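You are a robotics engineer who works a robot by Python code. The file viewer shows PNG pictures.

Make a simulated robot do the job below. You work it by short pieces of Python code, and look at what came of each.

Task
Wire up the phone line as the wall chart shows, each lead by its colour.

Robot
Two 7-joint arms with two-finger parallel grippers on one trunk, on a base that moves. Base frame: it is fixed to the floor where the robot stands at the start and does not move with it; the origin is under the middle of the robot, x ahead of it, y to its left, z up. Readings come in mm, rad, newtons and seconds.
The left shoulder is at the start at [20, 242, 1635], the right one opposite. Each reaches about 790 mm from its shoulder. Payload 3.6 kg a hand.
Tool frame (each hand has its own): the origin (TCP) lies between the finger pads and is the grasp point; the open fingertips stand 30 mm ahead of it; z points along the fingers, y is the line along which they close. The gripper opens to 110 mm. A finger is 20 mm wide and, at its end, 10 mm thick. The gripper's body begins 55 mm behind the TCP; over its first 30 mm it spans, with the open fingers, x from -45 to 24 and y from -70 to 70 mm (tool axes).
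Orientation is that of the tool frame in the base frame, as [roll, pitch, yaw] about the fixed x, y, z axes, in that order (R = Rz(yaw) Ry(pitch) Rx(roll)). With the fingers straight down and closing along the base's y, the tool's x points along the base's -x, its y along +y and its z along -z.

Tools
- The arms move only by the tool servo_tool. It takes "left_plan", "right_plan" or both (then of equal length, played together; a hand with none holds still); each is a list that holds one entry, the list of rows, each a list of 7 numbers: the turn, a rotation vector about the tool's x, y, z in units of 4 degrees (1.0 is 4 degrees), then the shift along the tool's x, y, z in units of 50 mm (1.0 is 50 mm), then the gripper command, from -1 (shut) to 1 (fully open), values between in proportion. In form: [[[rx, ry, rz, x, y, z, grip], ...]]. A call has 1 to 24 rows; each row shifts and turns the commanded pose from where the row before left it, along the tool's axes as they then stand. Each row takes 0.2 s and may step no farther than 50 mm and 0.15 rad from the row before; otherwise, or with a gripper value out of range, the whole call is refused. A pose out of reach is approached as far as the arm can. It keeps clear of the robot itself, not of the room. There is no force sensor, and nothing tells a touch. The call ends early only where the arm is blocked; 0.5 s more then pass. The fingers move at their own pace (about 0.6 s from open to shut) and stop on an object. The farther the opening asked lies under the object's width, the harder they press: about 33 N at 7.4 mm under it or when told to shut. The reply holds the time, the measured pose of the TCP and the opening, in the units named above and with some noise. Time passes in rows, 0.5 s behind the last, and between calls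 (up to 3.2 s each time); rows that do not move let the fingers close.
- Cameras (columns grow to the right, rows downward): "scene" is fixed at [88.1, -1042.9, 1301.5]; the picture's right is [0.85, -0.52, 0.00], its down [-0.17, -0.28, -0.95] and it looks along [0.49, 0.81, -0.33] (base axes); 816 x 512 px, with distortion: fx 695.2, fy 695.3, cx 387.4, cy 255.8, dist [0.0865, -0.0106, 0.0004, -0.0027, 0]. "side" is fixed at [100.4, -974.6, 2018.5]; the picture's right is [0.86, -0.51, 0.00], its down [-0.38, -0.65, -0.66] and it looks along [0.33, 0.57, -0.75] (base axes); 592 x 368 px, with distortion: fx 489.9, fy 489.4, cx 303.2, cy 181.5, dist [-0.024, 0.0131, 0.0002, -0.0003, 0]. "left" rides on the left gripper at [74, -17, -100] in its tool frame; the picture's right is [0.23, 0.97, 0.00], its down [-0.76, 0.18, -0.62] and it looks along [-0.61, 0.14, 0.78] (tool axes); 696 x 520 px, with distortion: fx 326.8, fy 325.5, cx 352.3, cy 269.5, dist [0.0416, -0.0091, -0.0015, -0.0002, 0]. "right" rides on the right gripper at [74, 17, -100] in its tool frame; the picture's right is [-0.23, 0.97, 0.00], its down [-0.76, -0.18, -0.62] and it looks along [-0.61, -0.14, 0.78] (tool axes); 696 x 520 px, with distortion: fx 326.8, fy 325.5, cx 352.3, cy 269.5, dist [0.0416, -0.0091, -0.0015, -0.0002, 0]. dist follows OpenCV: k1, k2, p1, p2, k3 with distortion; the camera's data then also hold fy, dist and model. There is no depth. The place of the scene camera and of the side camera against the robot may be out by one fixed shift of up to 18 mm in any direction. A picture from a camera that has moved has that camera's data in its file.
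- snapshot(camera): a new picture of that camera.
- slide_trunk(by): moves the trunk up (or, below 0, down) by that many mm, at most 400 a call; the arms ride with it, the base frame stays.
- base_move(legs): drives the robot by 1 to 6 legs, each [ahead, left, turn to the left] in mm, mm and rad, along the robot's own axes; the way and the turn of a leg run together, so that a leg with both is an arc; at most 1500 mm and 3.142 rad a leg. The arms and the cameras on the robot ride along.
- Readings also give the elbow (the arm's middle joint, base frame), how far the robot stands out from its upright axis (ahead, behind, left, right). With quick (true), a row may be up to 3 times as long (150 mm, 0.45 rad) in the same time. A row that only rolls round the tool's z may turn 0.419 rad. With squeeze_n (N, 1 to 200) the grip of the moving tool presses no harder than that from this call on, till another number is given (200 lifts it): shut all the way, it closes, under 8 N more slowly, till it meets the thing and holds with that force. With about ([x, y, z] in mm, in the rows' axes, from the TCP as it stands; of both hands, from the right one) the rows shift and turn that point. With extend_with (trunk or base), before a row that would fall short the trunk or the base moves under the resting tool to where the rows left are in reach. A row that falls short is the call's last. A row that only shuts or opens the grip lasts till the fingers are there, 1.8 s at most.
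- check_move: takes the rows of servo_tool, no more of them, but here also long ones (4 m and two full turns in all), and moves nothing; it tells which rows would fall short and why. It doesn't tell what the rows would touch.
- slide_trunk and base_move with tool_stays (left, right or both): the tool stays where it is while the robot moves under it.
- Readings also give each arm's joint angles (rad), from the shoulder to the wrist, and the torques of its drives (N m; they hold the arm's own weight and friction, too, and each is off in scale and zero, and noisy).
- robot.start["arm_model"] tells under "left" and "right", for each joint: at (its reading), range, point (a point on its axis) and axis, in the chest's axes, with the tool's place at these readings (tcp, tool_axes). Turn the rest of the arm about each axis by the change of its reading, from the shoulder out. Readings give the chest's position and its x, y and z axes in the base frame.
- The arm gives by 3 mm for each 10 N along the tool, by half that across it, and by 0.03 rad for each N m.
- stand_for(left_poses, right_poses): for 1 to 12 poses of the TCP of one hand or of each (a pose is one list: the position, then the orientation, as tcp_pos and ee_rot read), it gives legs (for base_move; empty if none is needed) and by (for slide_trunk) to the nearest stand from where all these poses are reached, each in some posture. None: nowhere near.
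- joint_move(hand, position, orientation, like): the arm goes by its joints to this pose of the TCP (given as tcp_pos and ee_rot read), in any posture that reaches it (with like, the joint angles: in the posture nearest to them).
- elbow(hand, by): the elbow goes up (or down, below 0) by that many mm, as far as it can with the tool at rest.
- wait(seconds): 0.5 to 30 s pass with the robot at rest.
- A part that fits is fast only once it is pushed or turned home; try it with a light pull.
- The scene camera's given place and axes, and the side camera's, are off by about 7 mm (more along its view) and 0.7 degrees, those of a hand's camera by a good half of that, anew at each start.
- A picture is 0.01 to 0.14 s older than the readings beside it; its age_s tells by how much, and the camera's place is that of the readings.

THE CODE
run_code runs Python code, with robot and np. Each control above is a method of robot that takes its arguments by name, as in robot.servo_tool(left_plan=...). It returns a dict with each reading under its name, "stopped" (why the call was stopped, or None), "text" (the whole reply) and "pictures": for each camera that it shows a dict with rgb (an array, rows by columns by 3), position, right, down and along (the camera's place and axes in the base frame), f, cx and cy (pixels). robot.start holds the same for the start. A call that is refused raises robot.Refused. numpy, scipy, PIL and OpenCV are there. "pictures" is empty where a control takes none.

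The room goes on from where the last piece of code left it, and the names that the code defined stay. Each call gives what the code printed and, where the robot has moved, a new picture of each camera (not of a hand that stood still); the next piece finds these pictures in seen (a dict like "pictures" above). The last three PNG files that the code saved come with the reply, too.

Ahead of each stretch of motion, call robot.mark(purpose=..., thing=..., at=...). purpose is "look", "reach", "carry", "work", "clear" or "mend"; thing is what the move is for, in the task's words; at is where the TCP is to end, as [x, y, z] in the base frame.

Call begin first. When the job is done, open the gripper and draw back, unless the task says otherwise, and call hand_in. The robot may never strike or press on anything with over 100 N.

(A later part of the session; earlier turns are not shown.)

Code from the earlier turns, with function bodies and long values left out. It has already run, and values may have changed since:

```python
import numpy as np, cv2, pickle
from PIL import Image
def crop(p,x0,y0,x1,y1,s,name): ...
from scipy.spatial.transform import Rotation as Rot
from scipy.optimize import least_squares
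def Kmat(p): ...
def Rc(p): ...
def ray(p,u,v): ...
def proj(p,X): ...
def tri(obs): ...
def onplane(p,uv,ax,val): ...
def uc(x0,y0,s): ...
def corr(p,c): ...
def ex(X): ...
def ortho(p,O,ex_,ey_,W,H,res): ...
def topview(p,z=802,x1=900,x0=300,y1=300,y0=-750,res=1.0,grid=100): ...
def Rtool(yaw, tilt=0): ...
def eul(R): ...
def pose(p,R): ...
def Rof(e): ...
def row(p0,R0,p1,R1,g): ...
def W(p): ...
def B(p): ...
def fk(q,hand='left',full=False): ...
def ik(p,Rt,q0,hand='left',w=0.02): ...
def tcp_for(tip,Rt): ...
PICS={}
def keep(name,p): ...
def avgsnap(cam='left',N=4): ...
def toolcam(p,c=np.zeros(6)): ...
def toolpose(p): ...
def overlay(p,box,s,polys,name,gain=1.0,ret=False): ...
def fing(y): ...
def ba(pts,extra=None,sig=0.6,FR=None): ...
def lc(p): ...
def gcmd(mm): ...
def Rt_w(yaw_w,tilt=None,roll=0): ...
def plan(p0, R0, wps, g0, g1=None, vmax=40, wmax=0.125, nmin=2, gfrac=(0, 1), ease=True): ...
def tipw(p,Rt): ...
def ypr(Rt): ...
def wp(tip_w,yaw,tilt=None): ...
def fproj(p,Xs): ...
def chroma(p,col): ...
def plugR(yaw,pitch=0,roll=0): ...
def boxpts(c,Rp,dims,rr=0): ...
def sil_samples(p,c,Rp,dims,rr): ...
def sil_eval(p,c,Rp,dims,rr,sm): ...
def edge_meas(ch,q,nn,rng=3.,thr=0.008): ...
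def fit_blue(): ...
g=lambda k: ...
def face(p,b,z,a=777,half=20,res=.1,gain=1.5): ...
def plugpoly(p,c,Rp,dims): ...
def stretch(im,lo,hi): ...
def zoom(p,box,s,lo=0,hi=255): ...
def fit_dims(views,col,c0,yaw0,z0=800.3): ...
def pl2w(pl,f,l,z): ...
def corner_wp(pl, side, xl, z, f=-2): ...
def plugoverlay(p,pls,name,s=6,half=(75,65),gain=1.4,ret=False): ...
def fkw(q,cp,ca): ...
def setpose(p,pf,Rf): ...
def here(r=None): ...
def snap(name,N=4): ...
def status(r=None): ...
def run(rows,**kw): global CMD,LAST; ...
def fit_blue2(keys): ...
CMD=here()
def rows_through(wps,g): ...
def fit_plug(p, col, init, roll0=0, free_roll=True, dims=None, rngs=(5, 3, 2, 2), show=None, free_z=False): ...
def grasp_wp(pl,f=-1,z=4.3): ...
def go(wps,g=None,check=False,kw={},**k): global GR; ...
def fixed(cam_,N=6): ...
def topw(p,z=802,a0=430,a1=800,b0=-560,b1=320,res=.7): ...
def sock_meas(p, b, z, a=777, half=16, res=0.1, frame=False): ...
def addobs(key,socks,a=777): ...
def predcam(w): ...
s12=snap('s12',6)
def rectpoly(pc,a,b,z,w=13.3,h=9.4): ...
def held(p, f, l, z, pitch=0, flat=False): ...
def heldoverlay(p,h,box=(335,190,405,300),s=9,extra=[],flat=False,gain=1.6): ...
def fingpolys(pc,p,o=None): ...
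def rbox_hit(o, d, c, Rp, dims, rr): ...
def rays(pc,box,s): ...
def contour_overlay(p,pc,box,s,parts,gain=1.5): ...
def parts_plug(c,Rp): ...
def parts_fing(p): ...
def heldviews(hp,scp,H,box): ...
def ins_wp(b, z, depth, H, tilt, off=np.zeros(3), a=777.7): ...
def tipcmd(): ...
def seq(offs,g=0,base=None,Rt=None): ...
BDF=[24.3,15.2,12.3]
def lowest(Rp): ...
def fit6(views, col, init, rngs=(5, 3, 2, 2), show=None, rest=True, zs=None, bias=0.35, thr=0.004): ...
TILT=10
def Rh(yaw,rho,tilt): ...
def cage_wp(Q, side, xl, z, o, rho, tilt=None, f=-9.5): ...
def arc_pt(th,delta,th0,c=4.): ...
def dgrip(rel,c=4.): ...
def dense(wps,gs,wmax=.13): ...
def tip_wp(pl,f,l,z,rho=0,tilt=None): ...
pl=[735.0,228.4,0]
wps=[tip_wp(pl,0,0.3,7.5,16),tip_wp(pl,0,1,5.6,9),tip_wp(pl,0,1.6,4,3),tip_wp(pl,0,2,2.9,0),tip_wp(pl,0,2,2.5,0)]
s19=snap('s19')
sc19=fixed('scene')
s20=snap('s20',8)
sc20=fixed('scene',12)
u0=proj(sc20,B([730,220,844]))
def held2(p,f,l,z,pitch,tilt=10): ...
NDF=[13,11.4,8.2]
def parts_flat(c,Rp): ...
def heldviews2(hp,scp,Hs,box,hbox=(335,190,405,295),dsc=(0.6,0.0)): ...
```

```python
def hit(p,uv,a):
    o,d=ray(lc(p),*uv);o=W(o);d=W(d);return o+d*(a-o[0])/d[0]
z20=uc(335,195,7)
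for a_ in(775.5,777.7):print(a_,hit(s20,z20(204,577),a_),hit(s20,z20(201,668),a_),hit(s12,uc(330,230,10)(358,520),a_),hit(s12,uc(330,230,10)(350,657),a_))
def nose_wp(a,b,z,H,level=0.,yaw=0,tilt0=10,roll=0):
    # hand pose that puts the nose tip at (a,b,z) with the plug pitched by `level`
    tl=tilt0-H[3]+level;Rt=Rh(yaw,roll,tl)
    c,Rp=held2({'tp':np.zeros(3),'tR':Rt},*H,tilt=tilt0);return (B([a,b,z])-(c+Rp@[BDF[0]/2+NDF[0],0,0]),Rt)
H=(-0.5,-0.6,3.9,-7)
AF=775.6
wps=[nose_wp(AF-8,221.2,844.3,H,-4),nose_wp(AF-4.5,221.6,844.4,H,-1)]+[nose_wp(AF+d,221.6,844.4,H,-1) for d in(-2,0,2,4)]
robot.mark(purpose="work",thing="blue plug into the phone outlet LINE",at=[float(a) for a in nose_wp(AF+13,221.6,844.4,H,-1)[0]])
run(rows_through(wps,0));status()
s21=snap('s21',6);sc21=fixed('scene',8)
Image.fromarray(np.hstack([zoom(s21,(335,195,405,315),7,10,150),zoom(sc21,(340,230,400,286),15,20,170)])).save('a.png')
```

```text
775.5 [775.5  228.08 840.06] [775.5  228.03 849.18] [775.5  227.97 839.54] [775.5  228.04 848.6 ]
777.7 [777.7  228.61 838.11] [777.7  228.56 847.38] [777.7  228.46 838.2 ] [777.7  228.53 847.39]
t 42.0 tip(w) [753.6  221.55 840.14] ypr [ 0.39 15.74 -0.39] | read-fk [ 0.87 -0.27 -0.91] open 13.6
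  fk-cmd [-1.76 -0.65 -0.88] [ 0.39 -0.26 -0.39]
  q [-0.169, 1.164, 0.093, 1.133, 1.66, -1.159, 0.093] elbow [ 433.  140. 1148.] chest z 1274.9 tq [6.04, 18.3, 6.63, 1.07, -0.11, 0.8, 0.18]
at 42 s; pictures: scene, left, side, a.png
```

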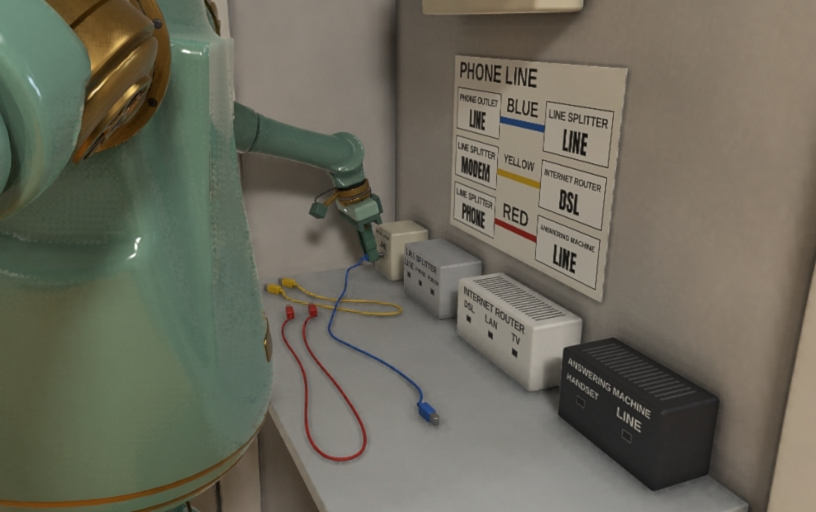

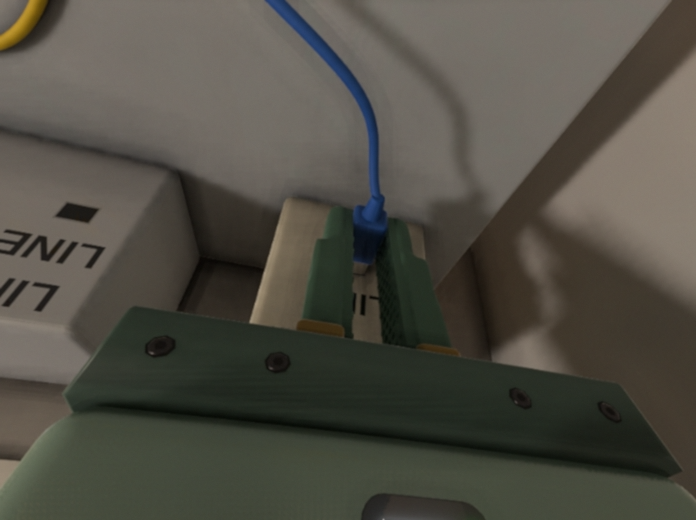

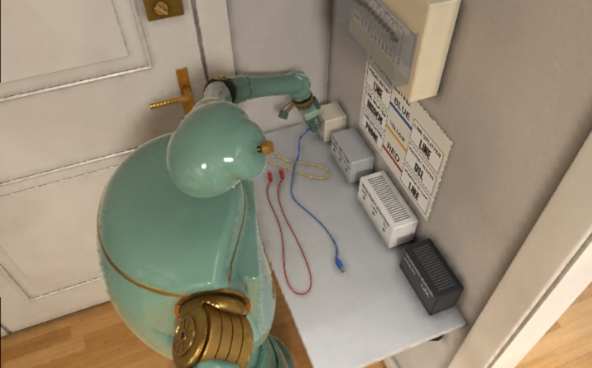

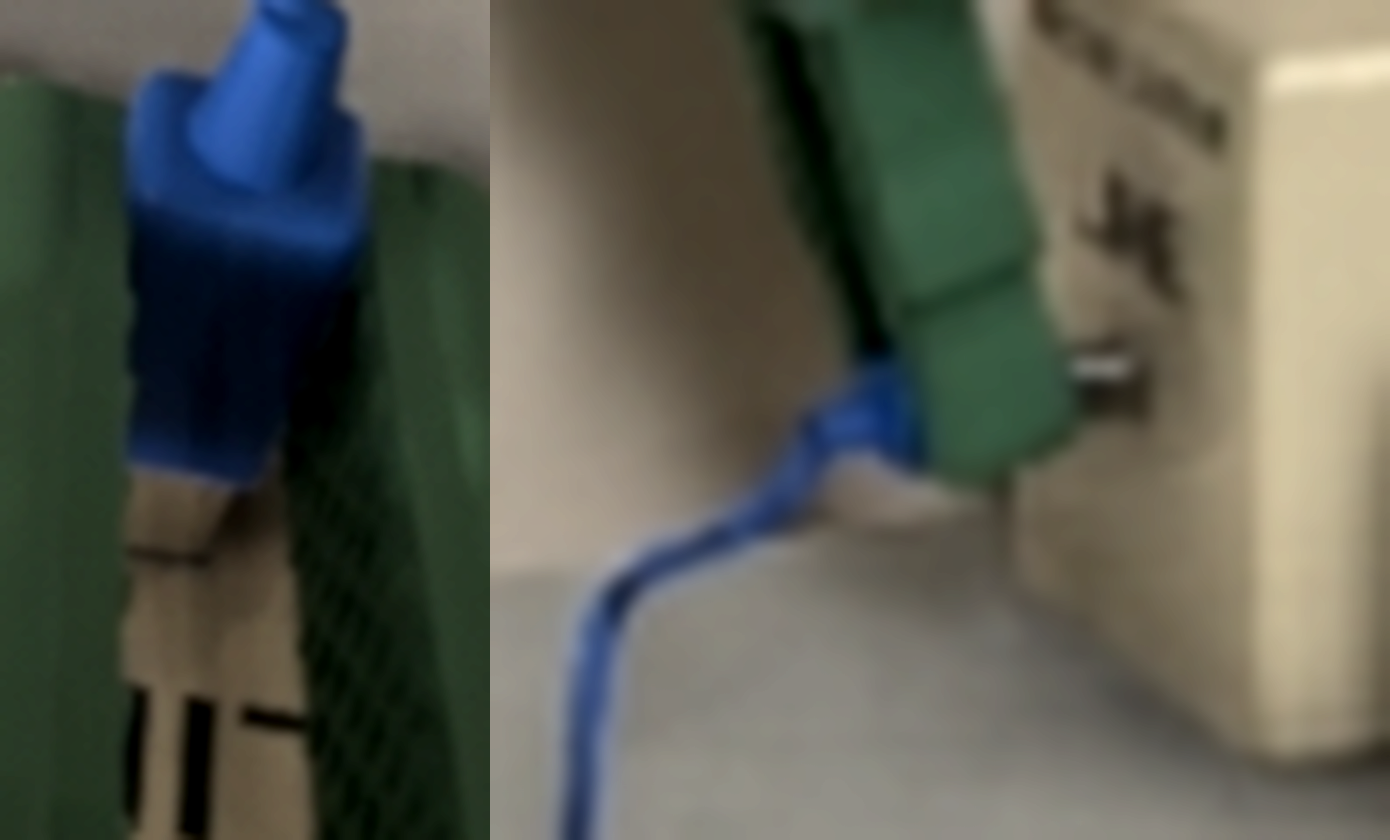

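```python
run(seq([(1.5,0,0),(3,0,0),(4.5,0,0)]));status()
s22=snap('s22',6);sc22=fixed('scene',8)
Image.fromarray(np.hstack([zoom(s22,(335,195,405,315),7,10,150),zoom(sc22,(340,230,400,286),15,20,170)])).save('a.png')
```

```text
t 42.8 tip(w) [756.86 221.33 838.78] ypr [ 0.33 15.55 -0.29] | read-fk [0.4  0.34 0.12] open 13.6
  fk-cmd [-3.   -0.87 -2.24] [ 0.33 -0.45 -0.29]
  q [-0.133, 1.159, 0.07, 1.114, 1.655, -1.169, 0.089] elbow [ 437.  138. 1146.] chest z 1274.5 tq [6.44, 18.09, 6.53, 1.21, -0.08, 1.03, 0.16]
at 43 s; pictures: scene, left, side, a.png
```

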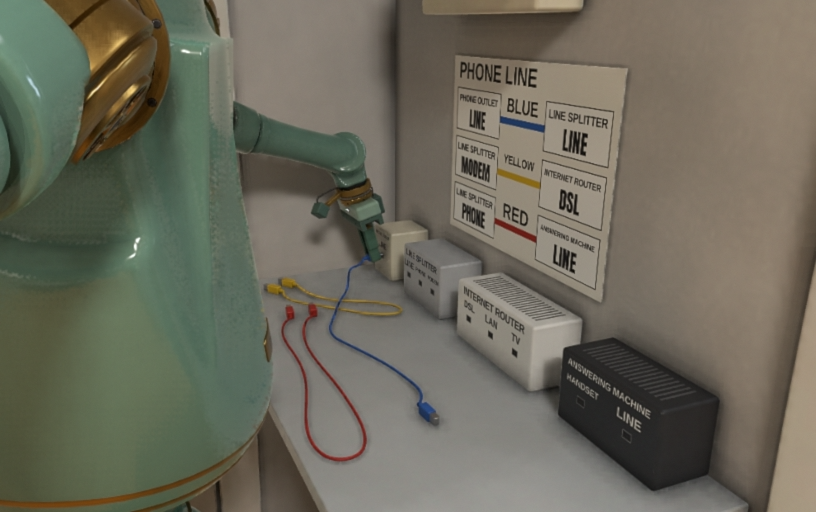

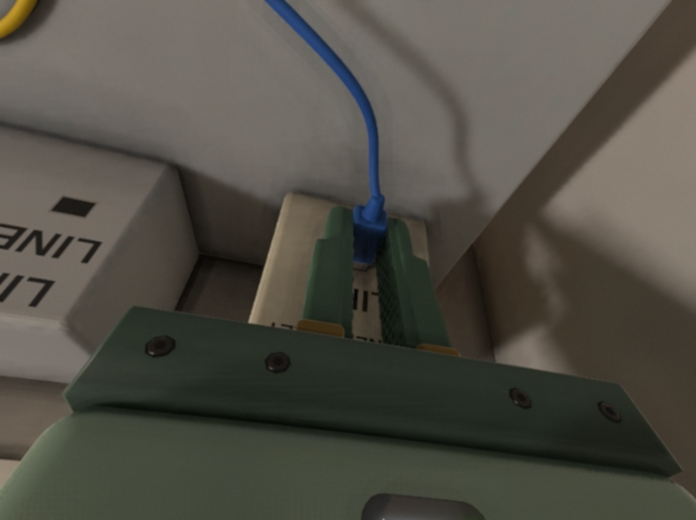

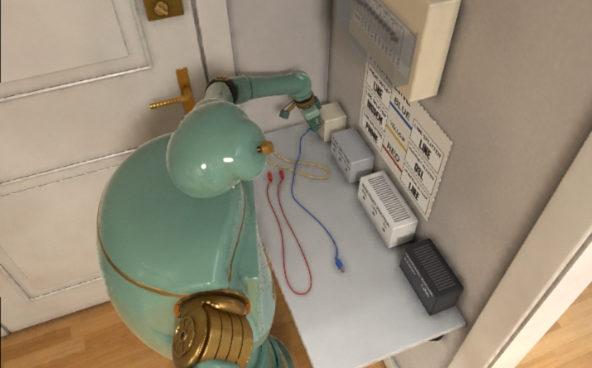

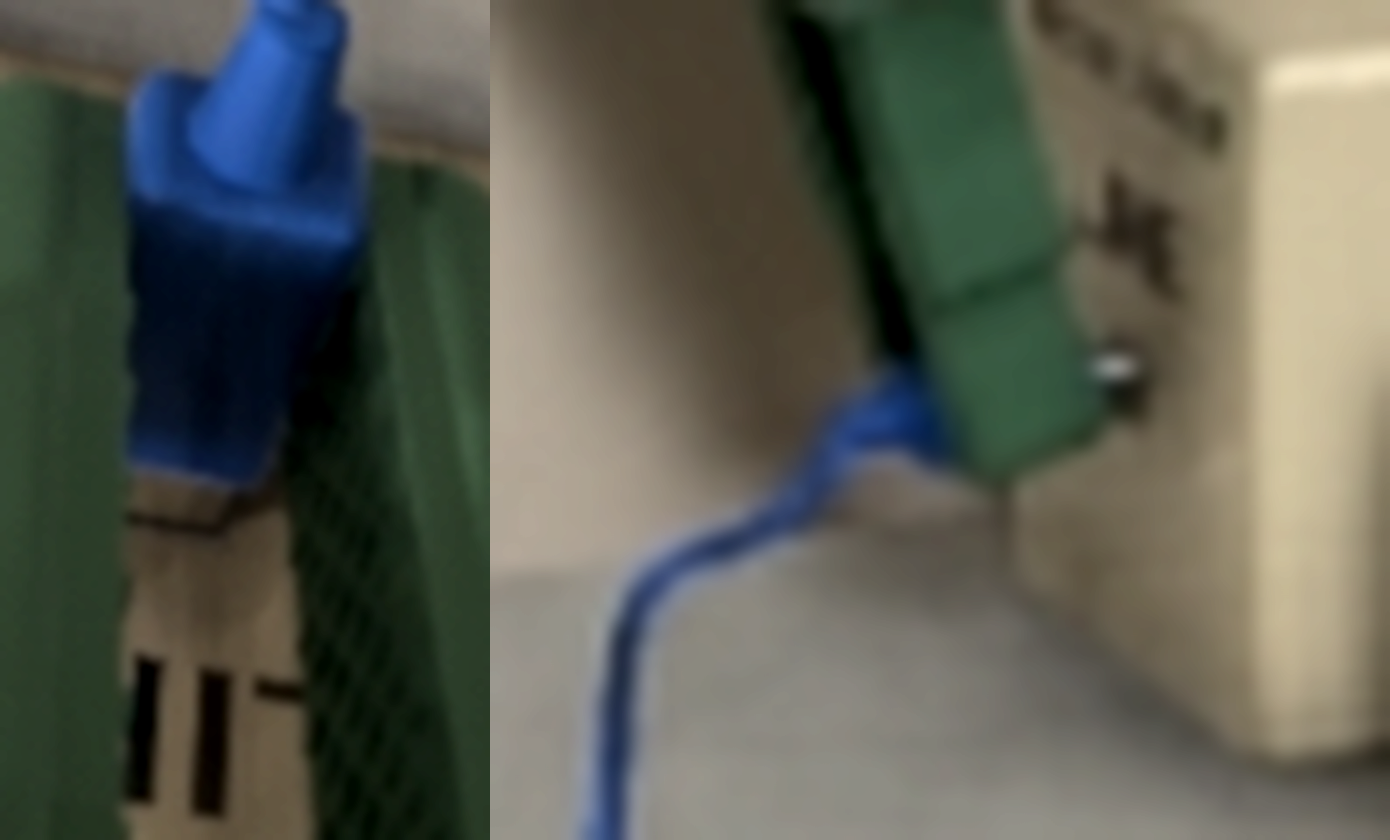

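```python
run(seq([(2,-.3,-.6),(4,-.4,-.9),(6,-.4,-.9),(8,-.4,-.9),(9.5,-.4,-.9)]));status()
s23=snap('s23',6);sc23=fixed('scene',8)
Image.fromarray(np.hstack([zoom(s23,(335,195,405,315),7,10,150),zoom(sc23,(340,230,400,286),15,20,170)])).save('a.png')
```

```text
t 44.0 tip(w) [763.57 221.41 840.43] ypr [ 0.33 15.18 -0.06] | read-fk [ 0.9  -0.38 -0.98] open 13.6
  fk-cmd [-5.79 -0.39  0.32] [ 0.33 -0.82 -0.06]
  q [-0.052, 1.148, 0.026, 1.073, 1.642, -1.199, 0.086] elbow [ 447.  134. 1142.] chest z 1275.5 tq [9.19, 17.85, 7.37, 2.78, 0.39, 2.42, 0.14]
at 44 s; pictures: scene, left, side, a.png
```

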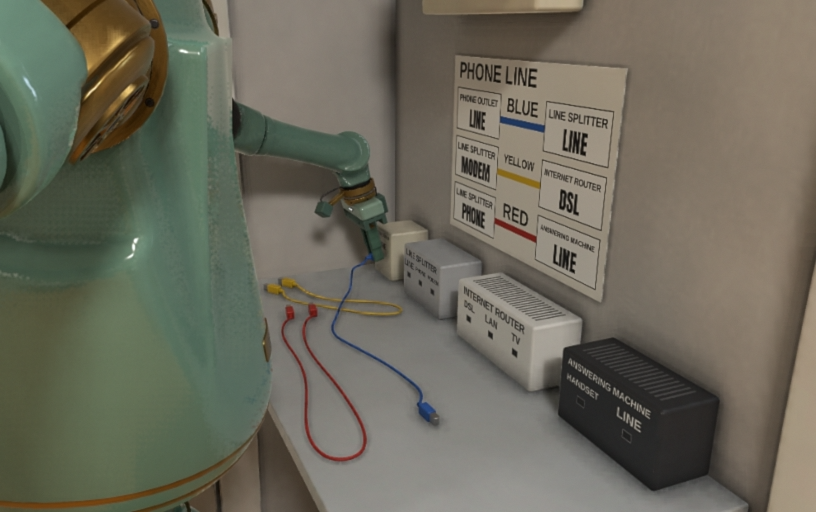

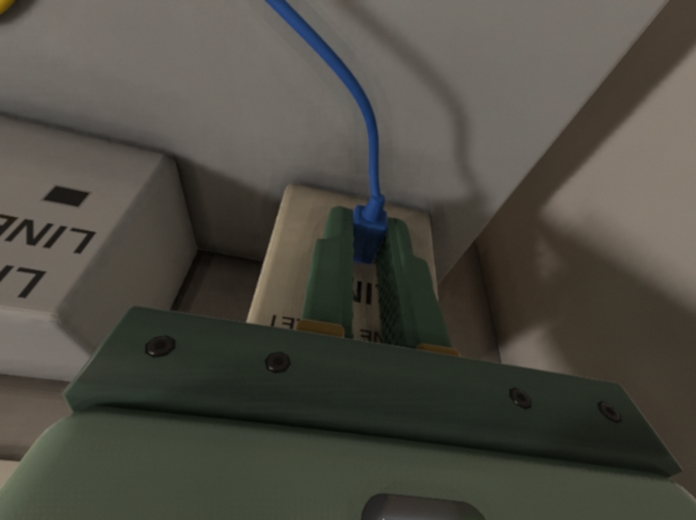

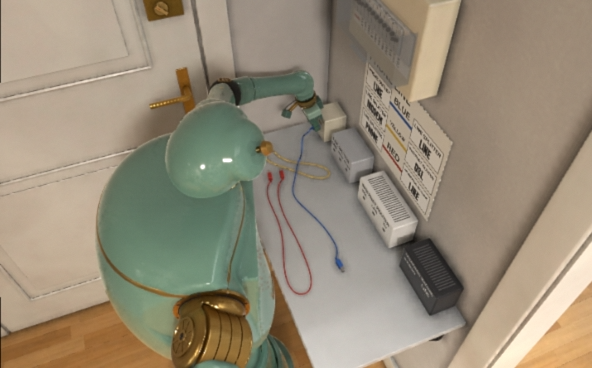

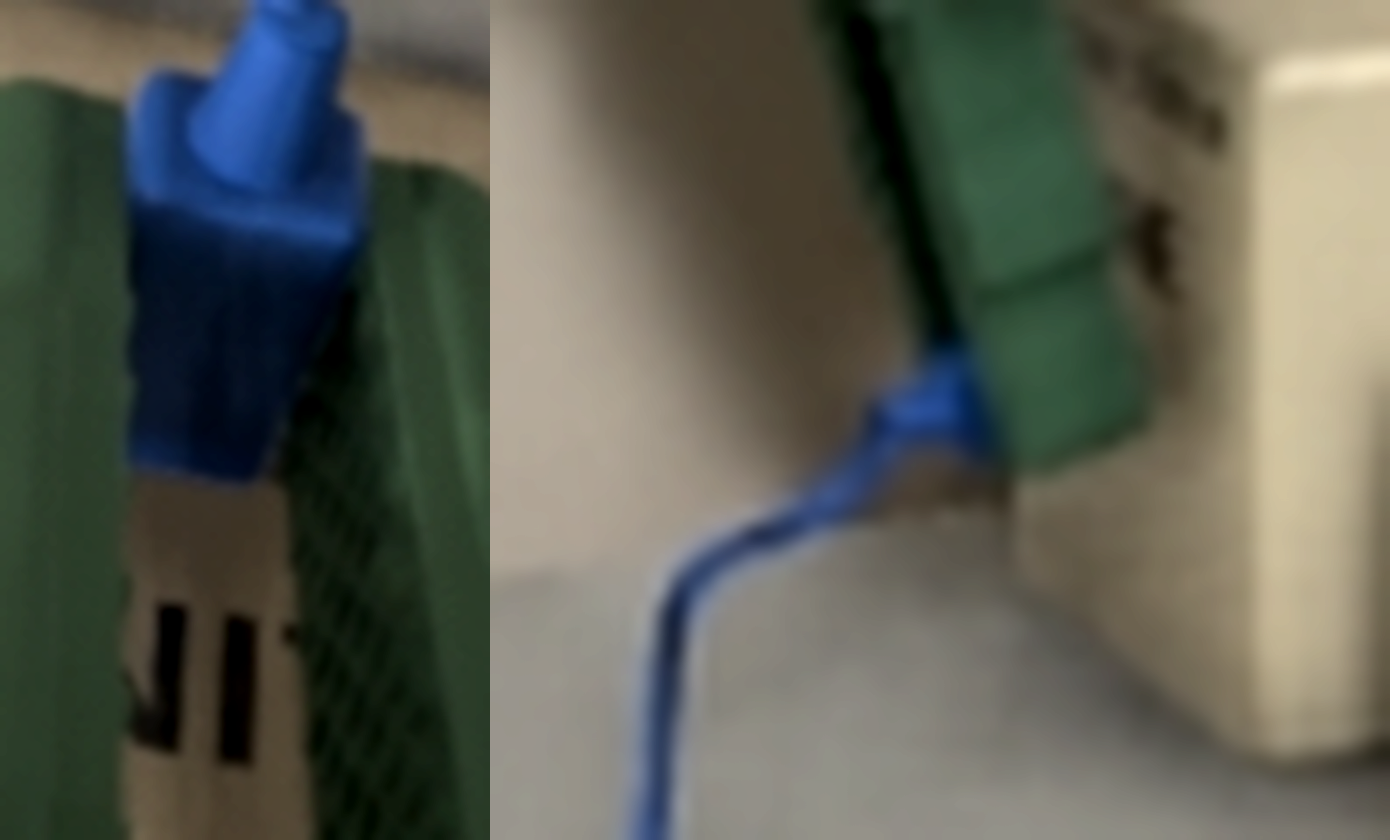

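```python
run(seq([(1.5,0,0),(3,0,0)]));status()
s24=snap('s24',6)
Image.fromarray(np.hstack([zoom(s23,(335,195,405,315),7,10,150),zoom(s24,(335,195,405,315),7,10,150)])).save('a.png')
for k in('s20','s21','s22','s23','s24'):
    addobs(k,['spL'],776.5)
```

```text
t 44.7 tip(w) [762.65 223.61 839.86] ypr [ 0.26 14.79 -0.02] | read-fk [ 1.93 -2.52 -0.27] open 13.6
  fk-cmd [-9.71  1.81 -0.25] [ 0.26 -1.21 -0.02]
  q [-0.028, 1.145, 0.012, 1.059, 1.641, -1.213, 0.084] elbow [ 448.  133. 1143.] chest z 1274.8 tq [11.29, 18.96, 8.34, 3.88, 0.49, 3.48, 0.24]
s20 spL [ 92.38 234.67] (95.55, 843.95, 0.993)
s21 spL [ 77.2  212.16] (95.55, 844.65, 0.992)
s22 spL [ 73.56 206.42] (95.05, 842.75, 0.993)
s23 spL [ 66.4  195.76] (95.55, 844.45, 0.992)
s24 spL [ 66.5  195.66] (96.85, 842.75, 0.995)
at 45 s; pictures: scene, side, a.png
```

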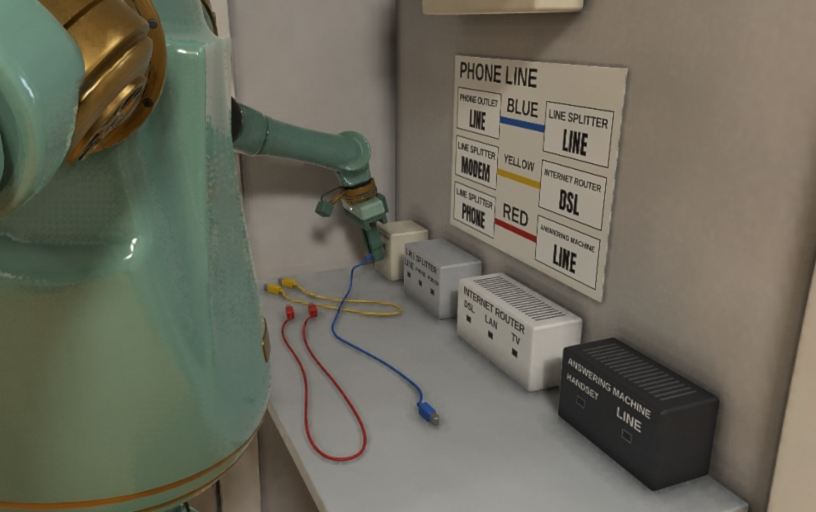

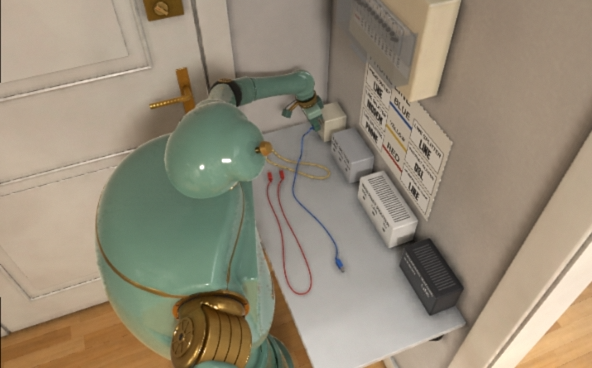

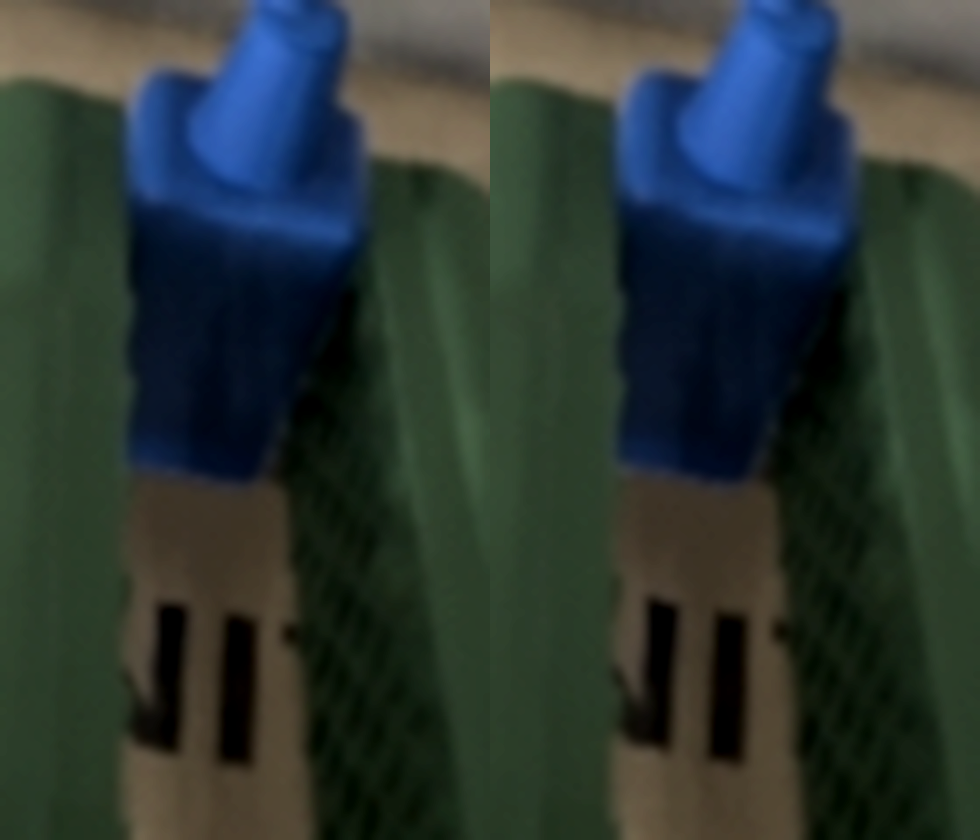

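```python
print(tipcmd())
run(seq([(-5,0,0),(-9,0,0),(-11,0,0),(-12,0,0)]));status()
s25=snap('s25',6)
Image.fromarray(np.hstack([zoom(s24,(335,195,405,315),7,10,150),zoom(s25,(335,195,405,315),7,10,150)])).save('a.png')
```

```text
[772.36 221.8  840.11]
t 45.7 tip(w) [763.12 221.44 839.69] ypr [ 0.34 16.21 -0.12] | read-fk [ 1.05  0.24 -1.  ] open 13.6
  fk-cmd [ 2.76 -0.36 -0.42] [ 0.34  0.21 -0.12]
  q [-0.122, 1.157, 0.066, 1.114, 1.644, -1.159, 0.091] elbow [ 441.  138. 1145.] chest z 1275.1 tq [2.53, 15.79, 4.03, 0.61, 0.14, -1.06, 0.13]
at 46 s; pictures: scene, side, a.png
```

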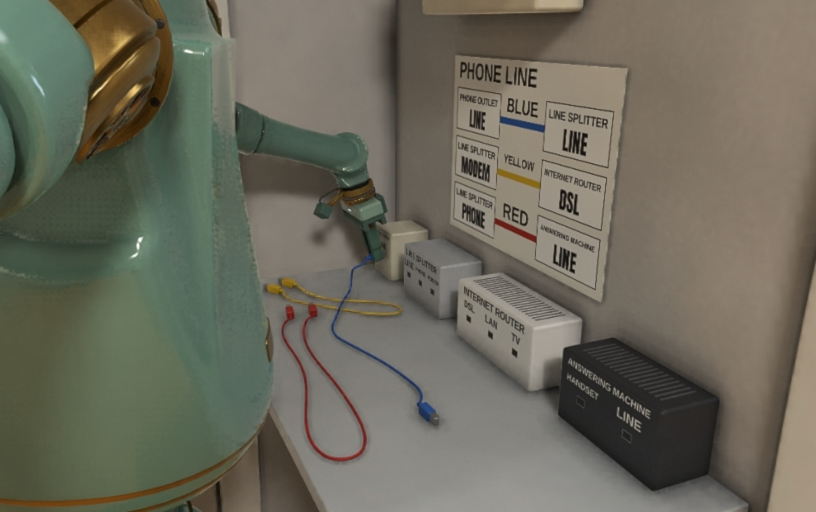

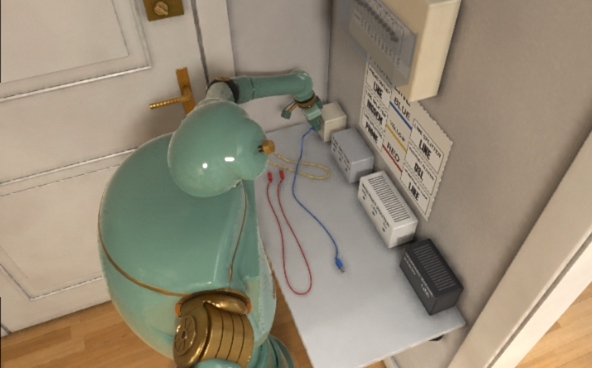

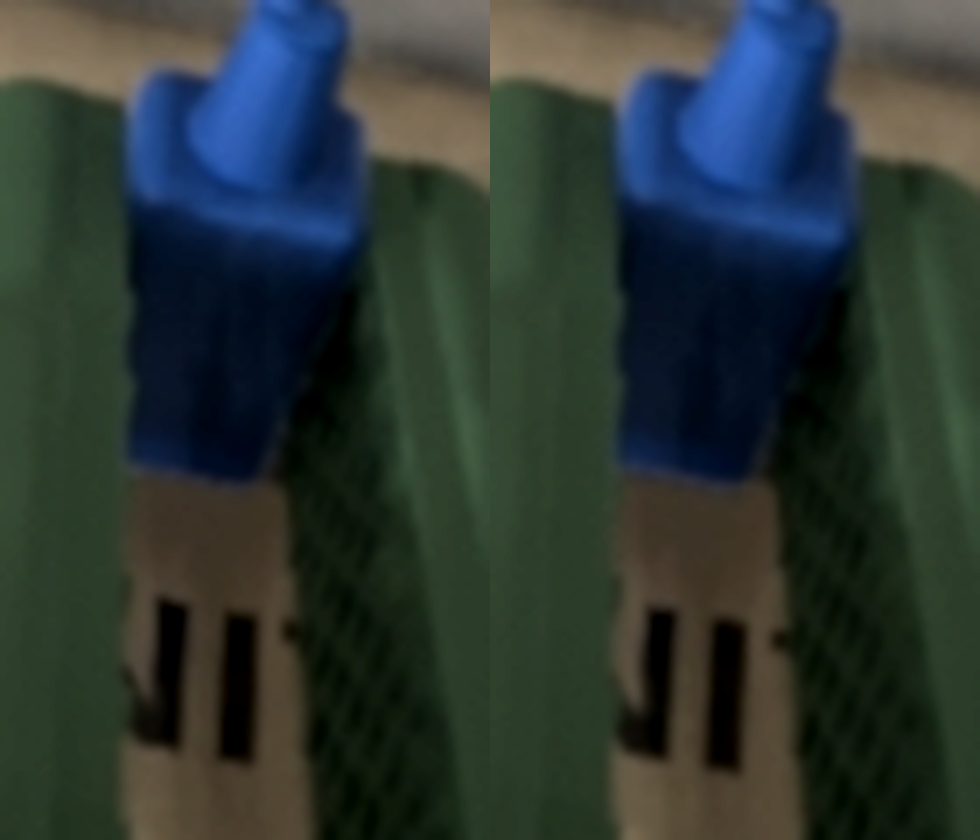

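```python
robot.mark(purpose="clear",thing="blue plug in the phone outlet",at=[float(a) for a in wp([745,222,885],0)[0]])
run(seq([(2.8,-.3,-.3),(2.8,-.3,-.3)],[0,30]));GR=30;status()
s26=snap('s26',8);sc26=fixed('scene',8);si26=fixed('side',8)
Image.fromarray(np.hstack([zoom(s25,(325,190,415,310),7,10,150),zoom(s26,(325,190,415,310),7,10,150)])).save('a.png')
BDF=[24.0,15.0,12.6]
c,Rp,th=fit6([s26],'b',[763,221.5,0,0,0,38],rest=False,show='b.png')
c,Rp,th=fit6([sc26,si26],'b',[600,-305,-86,0,90],show='c.png',rngs=(6,4,2,1.5))
```

```text
t 46.4 tip(w) [761.72 221.38 836.94] ypr [ 0.31 15.88 -0.38] | read-fk [0.74 0.33 0.2 ] open 29.9
  fk-cmd [-1.43 -0.12 -2.87] [ 0.31 -0.12 -0.38]
  q [-0.094, 1.15, 0.051, 1.094, 1.648, -1.173, 0.079] elbow [ 441.  140. 1146.] chest z 1273.7 tq [5.3, 18.16, 5.78, 1.54, 0.08, 0.3, 0.19]
centre [765.15 221.68 839.77] yaw,pitch,roll [-0.  10.1  4.9] res 0.35 [65]
centre [ 616.75 -303.52  811.23] yaw,pitch,roll [-122.48   15.56   68.93] res 0.26 [8, 5]
at 46 s; pictures: scene, left, side, a.png, b.png, c.png
```

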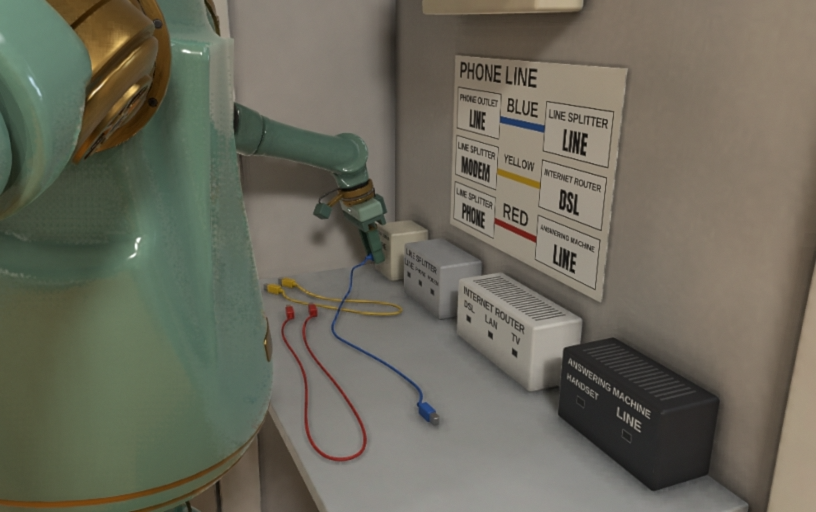

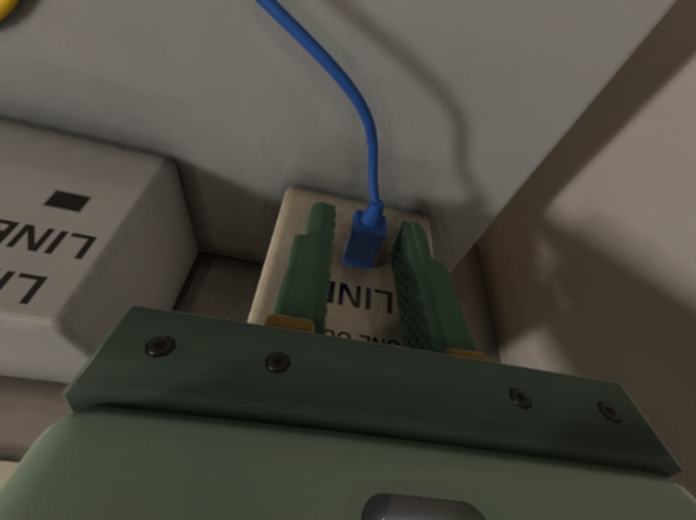

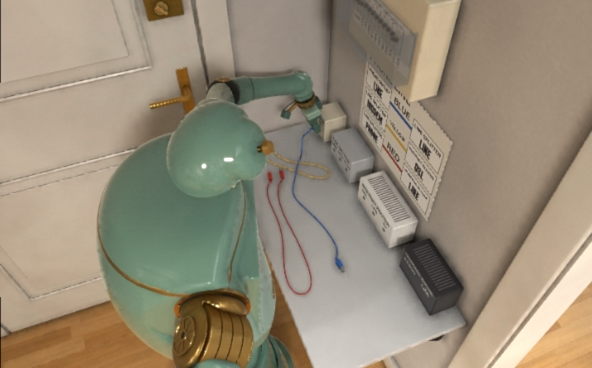

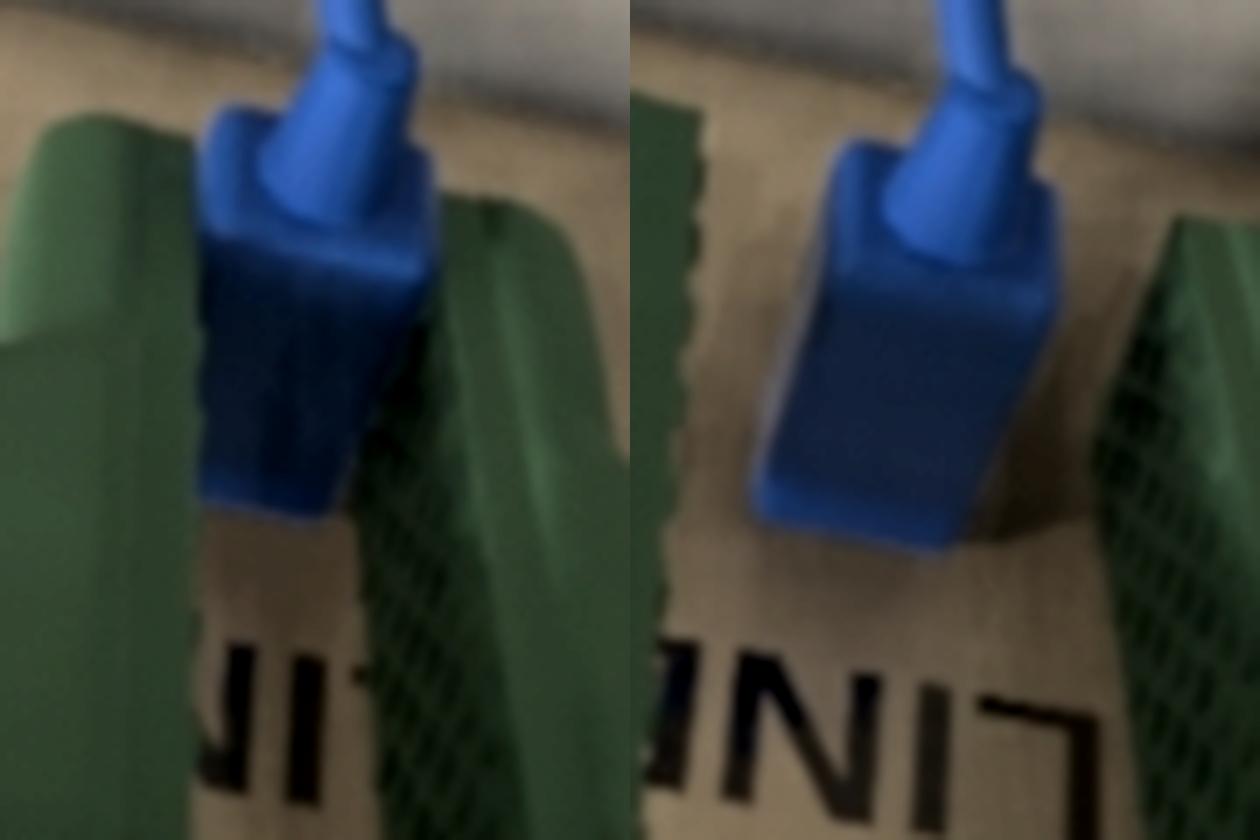

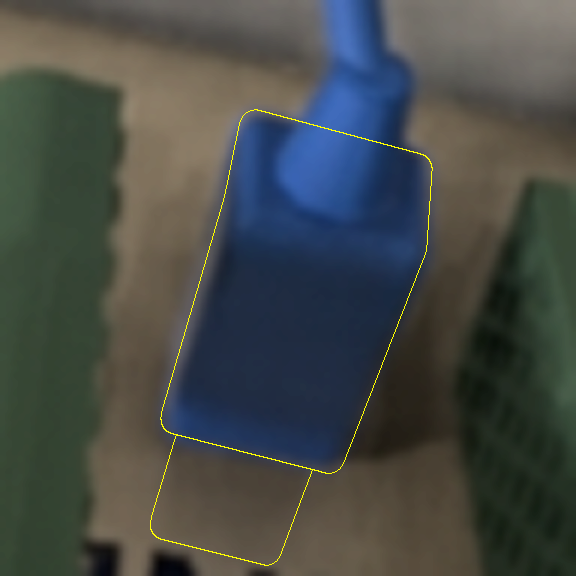

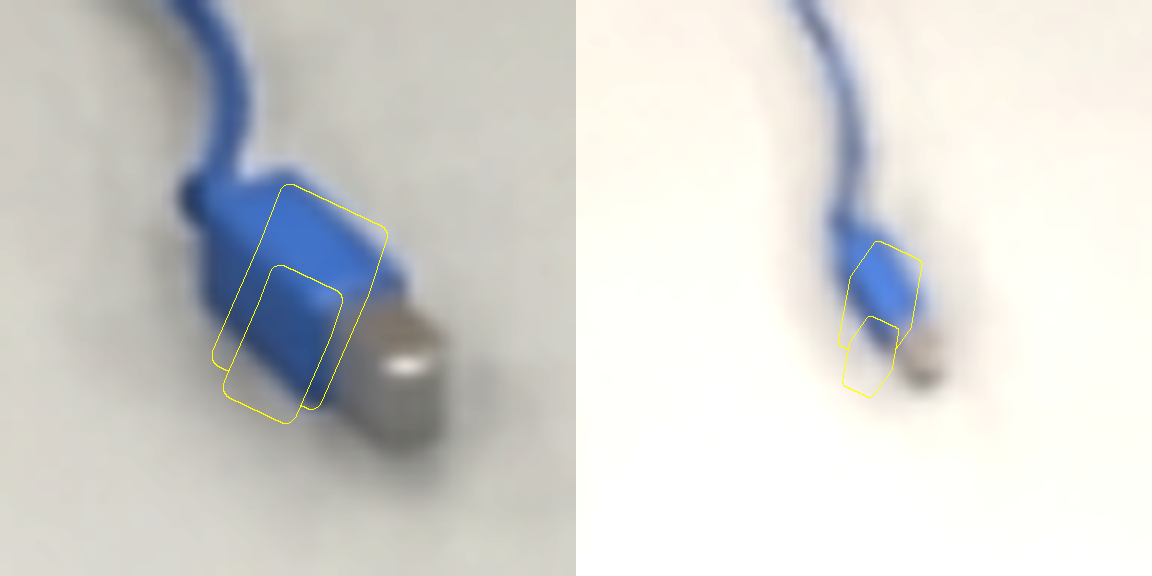

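```python
def blob(p,col,uv,r=12):
    ch=chroma(p,col);x0,y0=int(uv[0]-r),int(uv[1]-r);w_=ch[y0:y0+2*r,x0:x0+2*r]
    m=(w_>0.22*w_.max()).astype('uint8');m=cv2.morphologyEx(m,cv2.MORPH_OPEN,np.ones((5,5),'uint8') if p['name']=='scene' else np.ones((4,4),'uint8'))
    yy,xx=np.nonzero(m);return np.array([xx.mean()+x0,yy.mean()+y0])
def onz(p,uv,z): return W(onplane(lc(p) if p.get('name')=='left' else p,uv,2,z))
ub=blob(sc26,'b',(428,411),16);print(ub,onz(sc26,ub,807.2),onz(si26,blob(si26,'b',(340,264),8),807.2))
i0=onz(sc26,ub,807.2)
c,Rp,th=fit6([sc26,si26],'b',[i0[0],i0[1],-86,0,90],show='c.png',rngs=(3,2,1.5))
# model size from the seated plug
def fitdims_seated(p):
    pc=lc(p);ch=chroma(p,'b');th=np.array([764,221.6,841,24,12.6])
    mod=lambda t:(B(t[:3]),plugR(0),[t[3],15.0,t[4]],1.2)
    for rng in(4,3,2,2):
        sm=sil_samples(pc,*mod(th));q,nn=sil_eval(pc,*mod(th),sm);m=edge_meas(ch,q,nn,rng,thr=.004);ok=~np.isnan(m[:,0]);sm=np.array(sm)[ok];m=m[ok]
        def f(t):
            q,nn=sil_eval(pc,*mod(t),sm);return np.r_[(((m-q)*nn).sum(1)-.35)/.5,(t[3]-24)/1.5,(t[4]-12.8)/1]
        th=least_squares(f,th,loss='soft_l1').x
    return th
print(fitdims_seated(s26))
addobs('s26',['spL'],776.5)
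```

```text
[424.82 407.62] [ 622.54 -286.94  807.2 ] [ 621.29 -297.35  807.2 ]
centre [ 619.21 -295.93  808.59] yaw,pitch,roll [-91.75   3.49  80.59] res 0.19 [16, 6]
[771.96 223.06 833.8   28.44  12.82]
s26 spL [ 67.44 200.48] (95.35, 842.45, 0.993)
at 46 s; pictures: c.png
```

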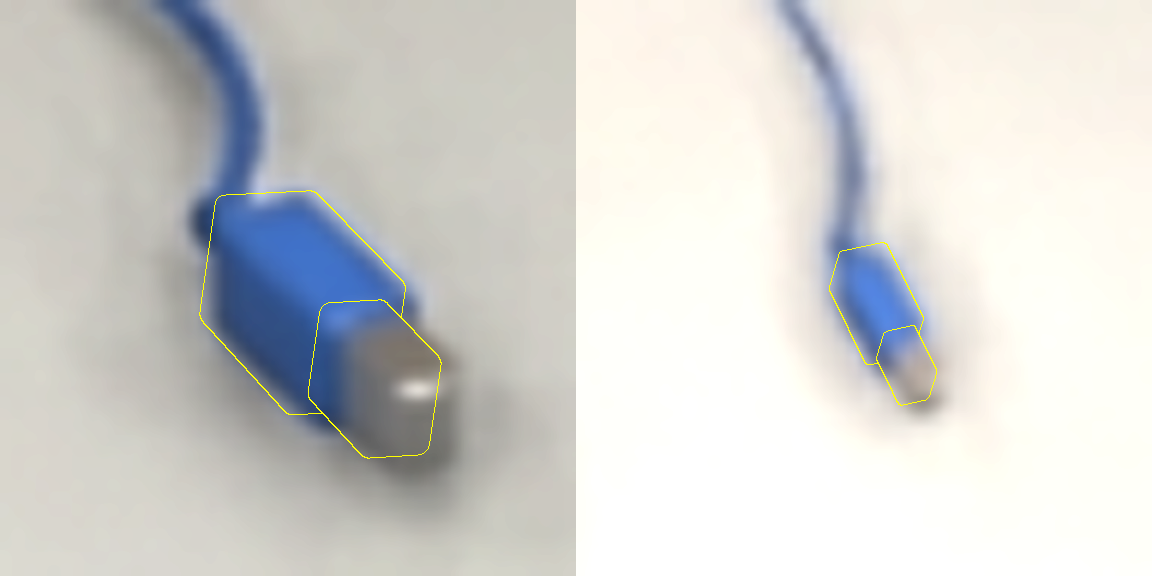

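```python
def chroma(p,col):
    im=(p['rgb'].astype(float)/255)**2.2;R_,G_,B_=im[...,0],im[...,1],im[...,2]
    m=(im.max(2)<1.6*im.min(2))&(G_>.03)
    kb=np.median(B_[m]/R_[m]) if p.get('name')=='left' else {'scene':.93,'side':1.08}[p['name']]
    if col=='b':return B_-max(kb,.9)*R_
    if col=='r':return R_-1.35*G_
    return G_-1.45*B_ if p.get('name')=='left' else G_-1.15*B_
def fitdims_seated(p,a):
    pc=lc(p);ch=chroma(p,'b');th=np.array([221.6,841,24,15,12.8,0])
    mod=lambda t:(B([a,t[0],t[1]]),plugR(0,0,t[5]),t[2:5],1.2)
    for rng in(4,3,2,2):
        sm=sil_samples(pc,*mod(th));q,nn=sil_eval(pc,*mod(th),sm);m=edge_meas(ch,q,nn,rng,thr=.004);ok=~np.isnan(m[:,0]);sm=np.array(sm)[ok];m=m[ok]
        def f(t):
            q,nn=sil_eval(pc,*mod(t),sm);return np.r_[(((m-q)*nn).sum(1))/.5,(t[2]-24)/1.5,(t[4]-12.8)/1]
        th=least_squares(f,th,loss='soft_l1').x
    return th
print(fitdims_seated(s26,763.5))
BDF=[24.4,14.8,12.9]
c,Rp,th=fit6([sc26,si26],'b',[622,-298,-86,0,90],show='c.png',rngs=(3,2,1.5),bias=0.2)
for k in('s5','s8'):fit6([PICS[k]],'b',[618.5,-340.7,-90,0,90],bias=0)
```

```text
[221.25 841.46  26.43  14.29  12.43   0.75]
centre [ 619.63 -296.05  808.14] yaw,pitch,roll [-89.83   0.42  77.86] res 0.24 [17, 6]
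centre [ 618.53 -339.2   807.66] yaw,pitch,roll [-90.25   2.76  90.37] res 0.14 [67]
centre [ 619.   -339.88  807.38] yaw,pitch,roll [-90.44   0.99  89.04] res 0.13 [71]
at 46 s; pictures: c.png
```

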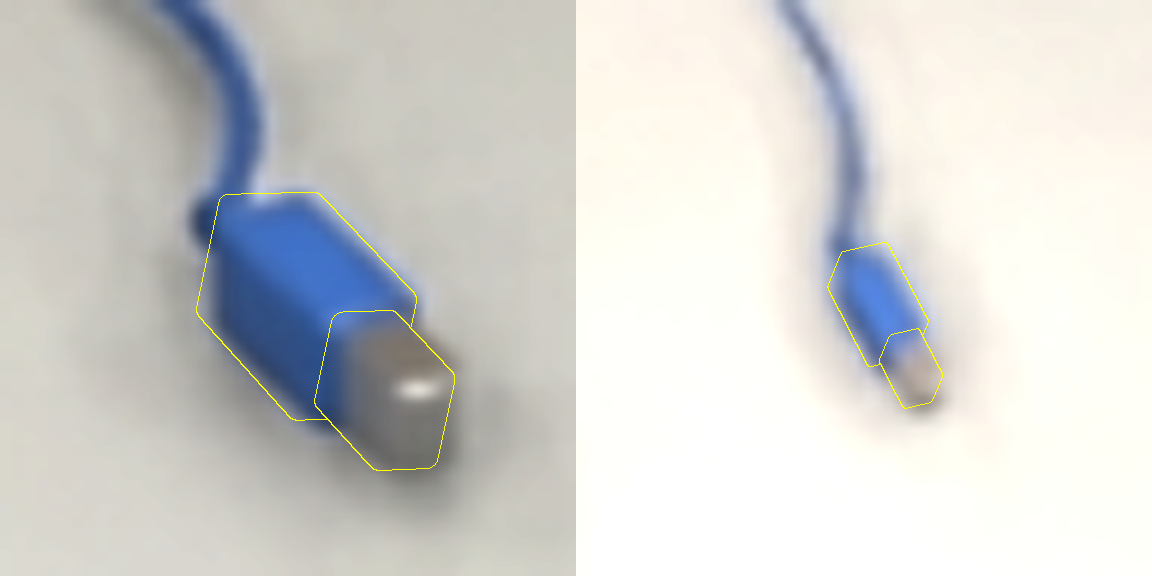

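```python
def arc_pt(th,delta,th0=0,c=4.):
    v=np.array([-(c-1.2),13.7]);r_=np.linalg.norm(v);an=np.radians(th)+np.arctan2(v[0],v[1])
    x_=1.2*np.radians(th-th0)+r_*np.sin(an);z_=1.2+r_*np.cos(an)
    dn=np.clip(an,0,np.radians(20))
    return x_-delta*np.sin(dn),z_-delta*np.cos(dn)
def Qof(pl,side,th0=0):
    t=np.radians(th0);return list(pl2w(pl,0,side*(5.25*np.cos(t)-6.2*np.sin(t)),0)[:2])+[pl[2]]
b1=[620.5,-298,-88];side=-1;Q=Qof(b1,side)
pre=cage_wp(Q,side,-2.8,43,18,24)
path=[wp([752,221,868],0,14),wp([715,150,900],-12,12),(B([665,-110,900]),Rh(-55,-12,10)),pre]
go(path,18,check=True)
robot.mark(purpose="reach",thing="blue lead's second plug",at=[float(a) for a in cage_wp(Q,side,-2.8,15,18,24)[0]])
go(path,18,gfrac=(.3,.7),vmax=46)
s27=snap('s27',6)
c,Rp,th=fit6([s27],'b',[b1[0],b1[1],b1[2],0,90],show='a.png',bias=0)
```

```text
16 every row is in reach
t 50.4 tip(w) [ 626.4  -298.91  841.14] ypr [-84.09   9.37 -24.37] | read-fk [0.46 0.2  1.1 ] open 18.0
  fk-cmd [-0.56 -1.03  0.55] [-0.2   0.25 -0.05]
  q [0.578, 0.595, -0.833, 1.7, 1.897, -2.049, 0.23] elbow [ 543.  -23. 1046.] chest z 1274.8 tq [10.33, 3.85, 5.16, 4.43, 0.39, 0.4, 0.15]
centre [ 619.73 -297.08  807.92] yaw,pitch,roll [-86.25   2.76  86.59] res 0.27 [46]
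at 50 s; pictures: scene, left, side, a.png
```

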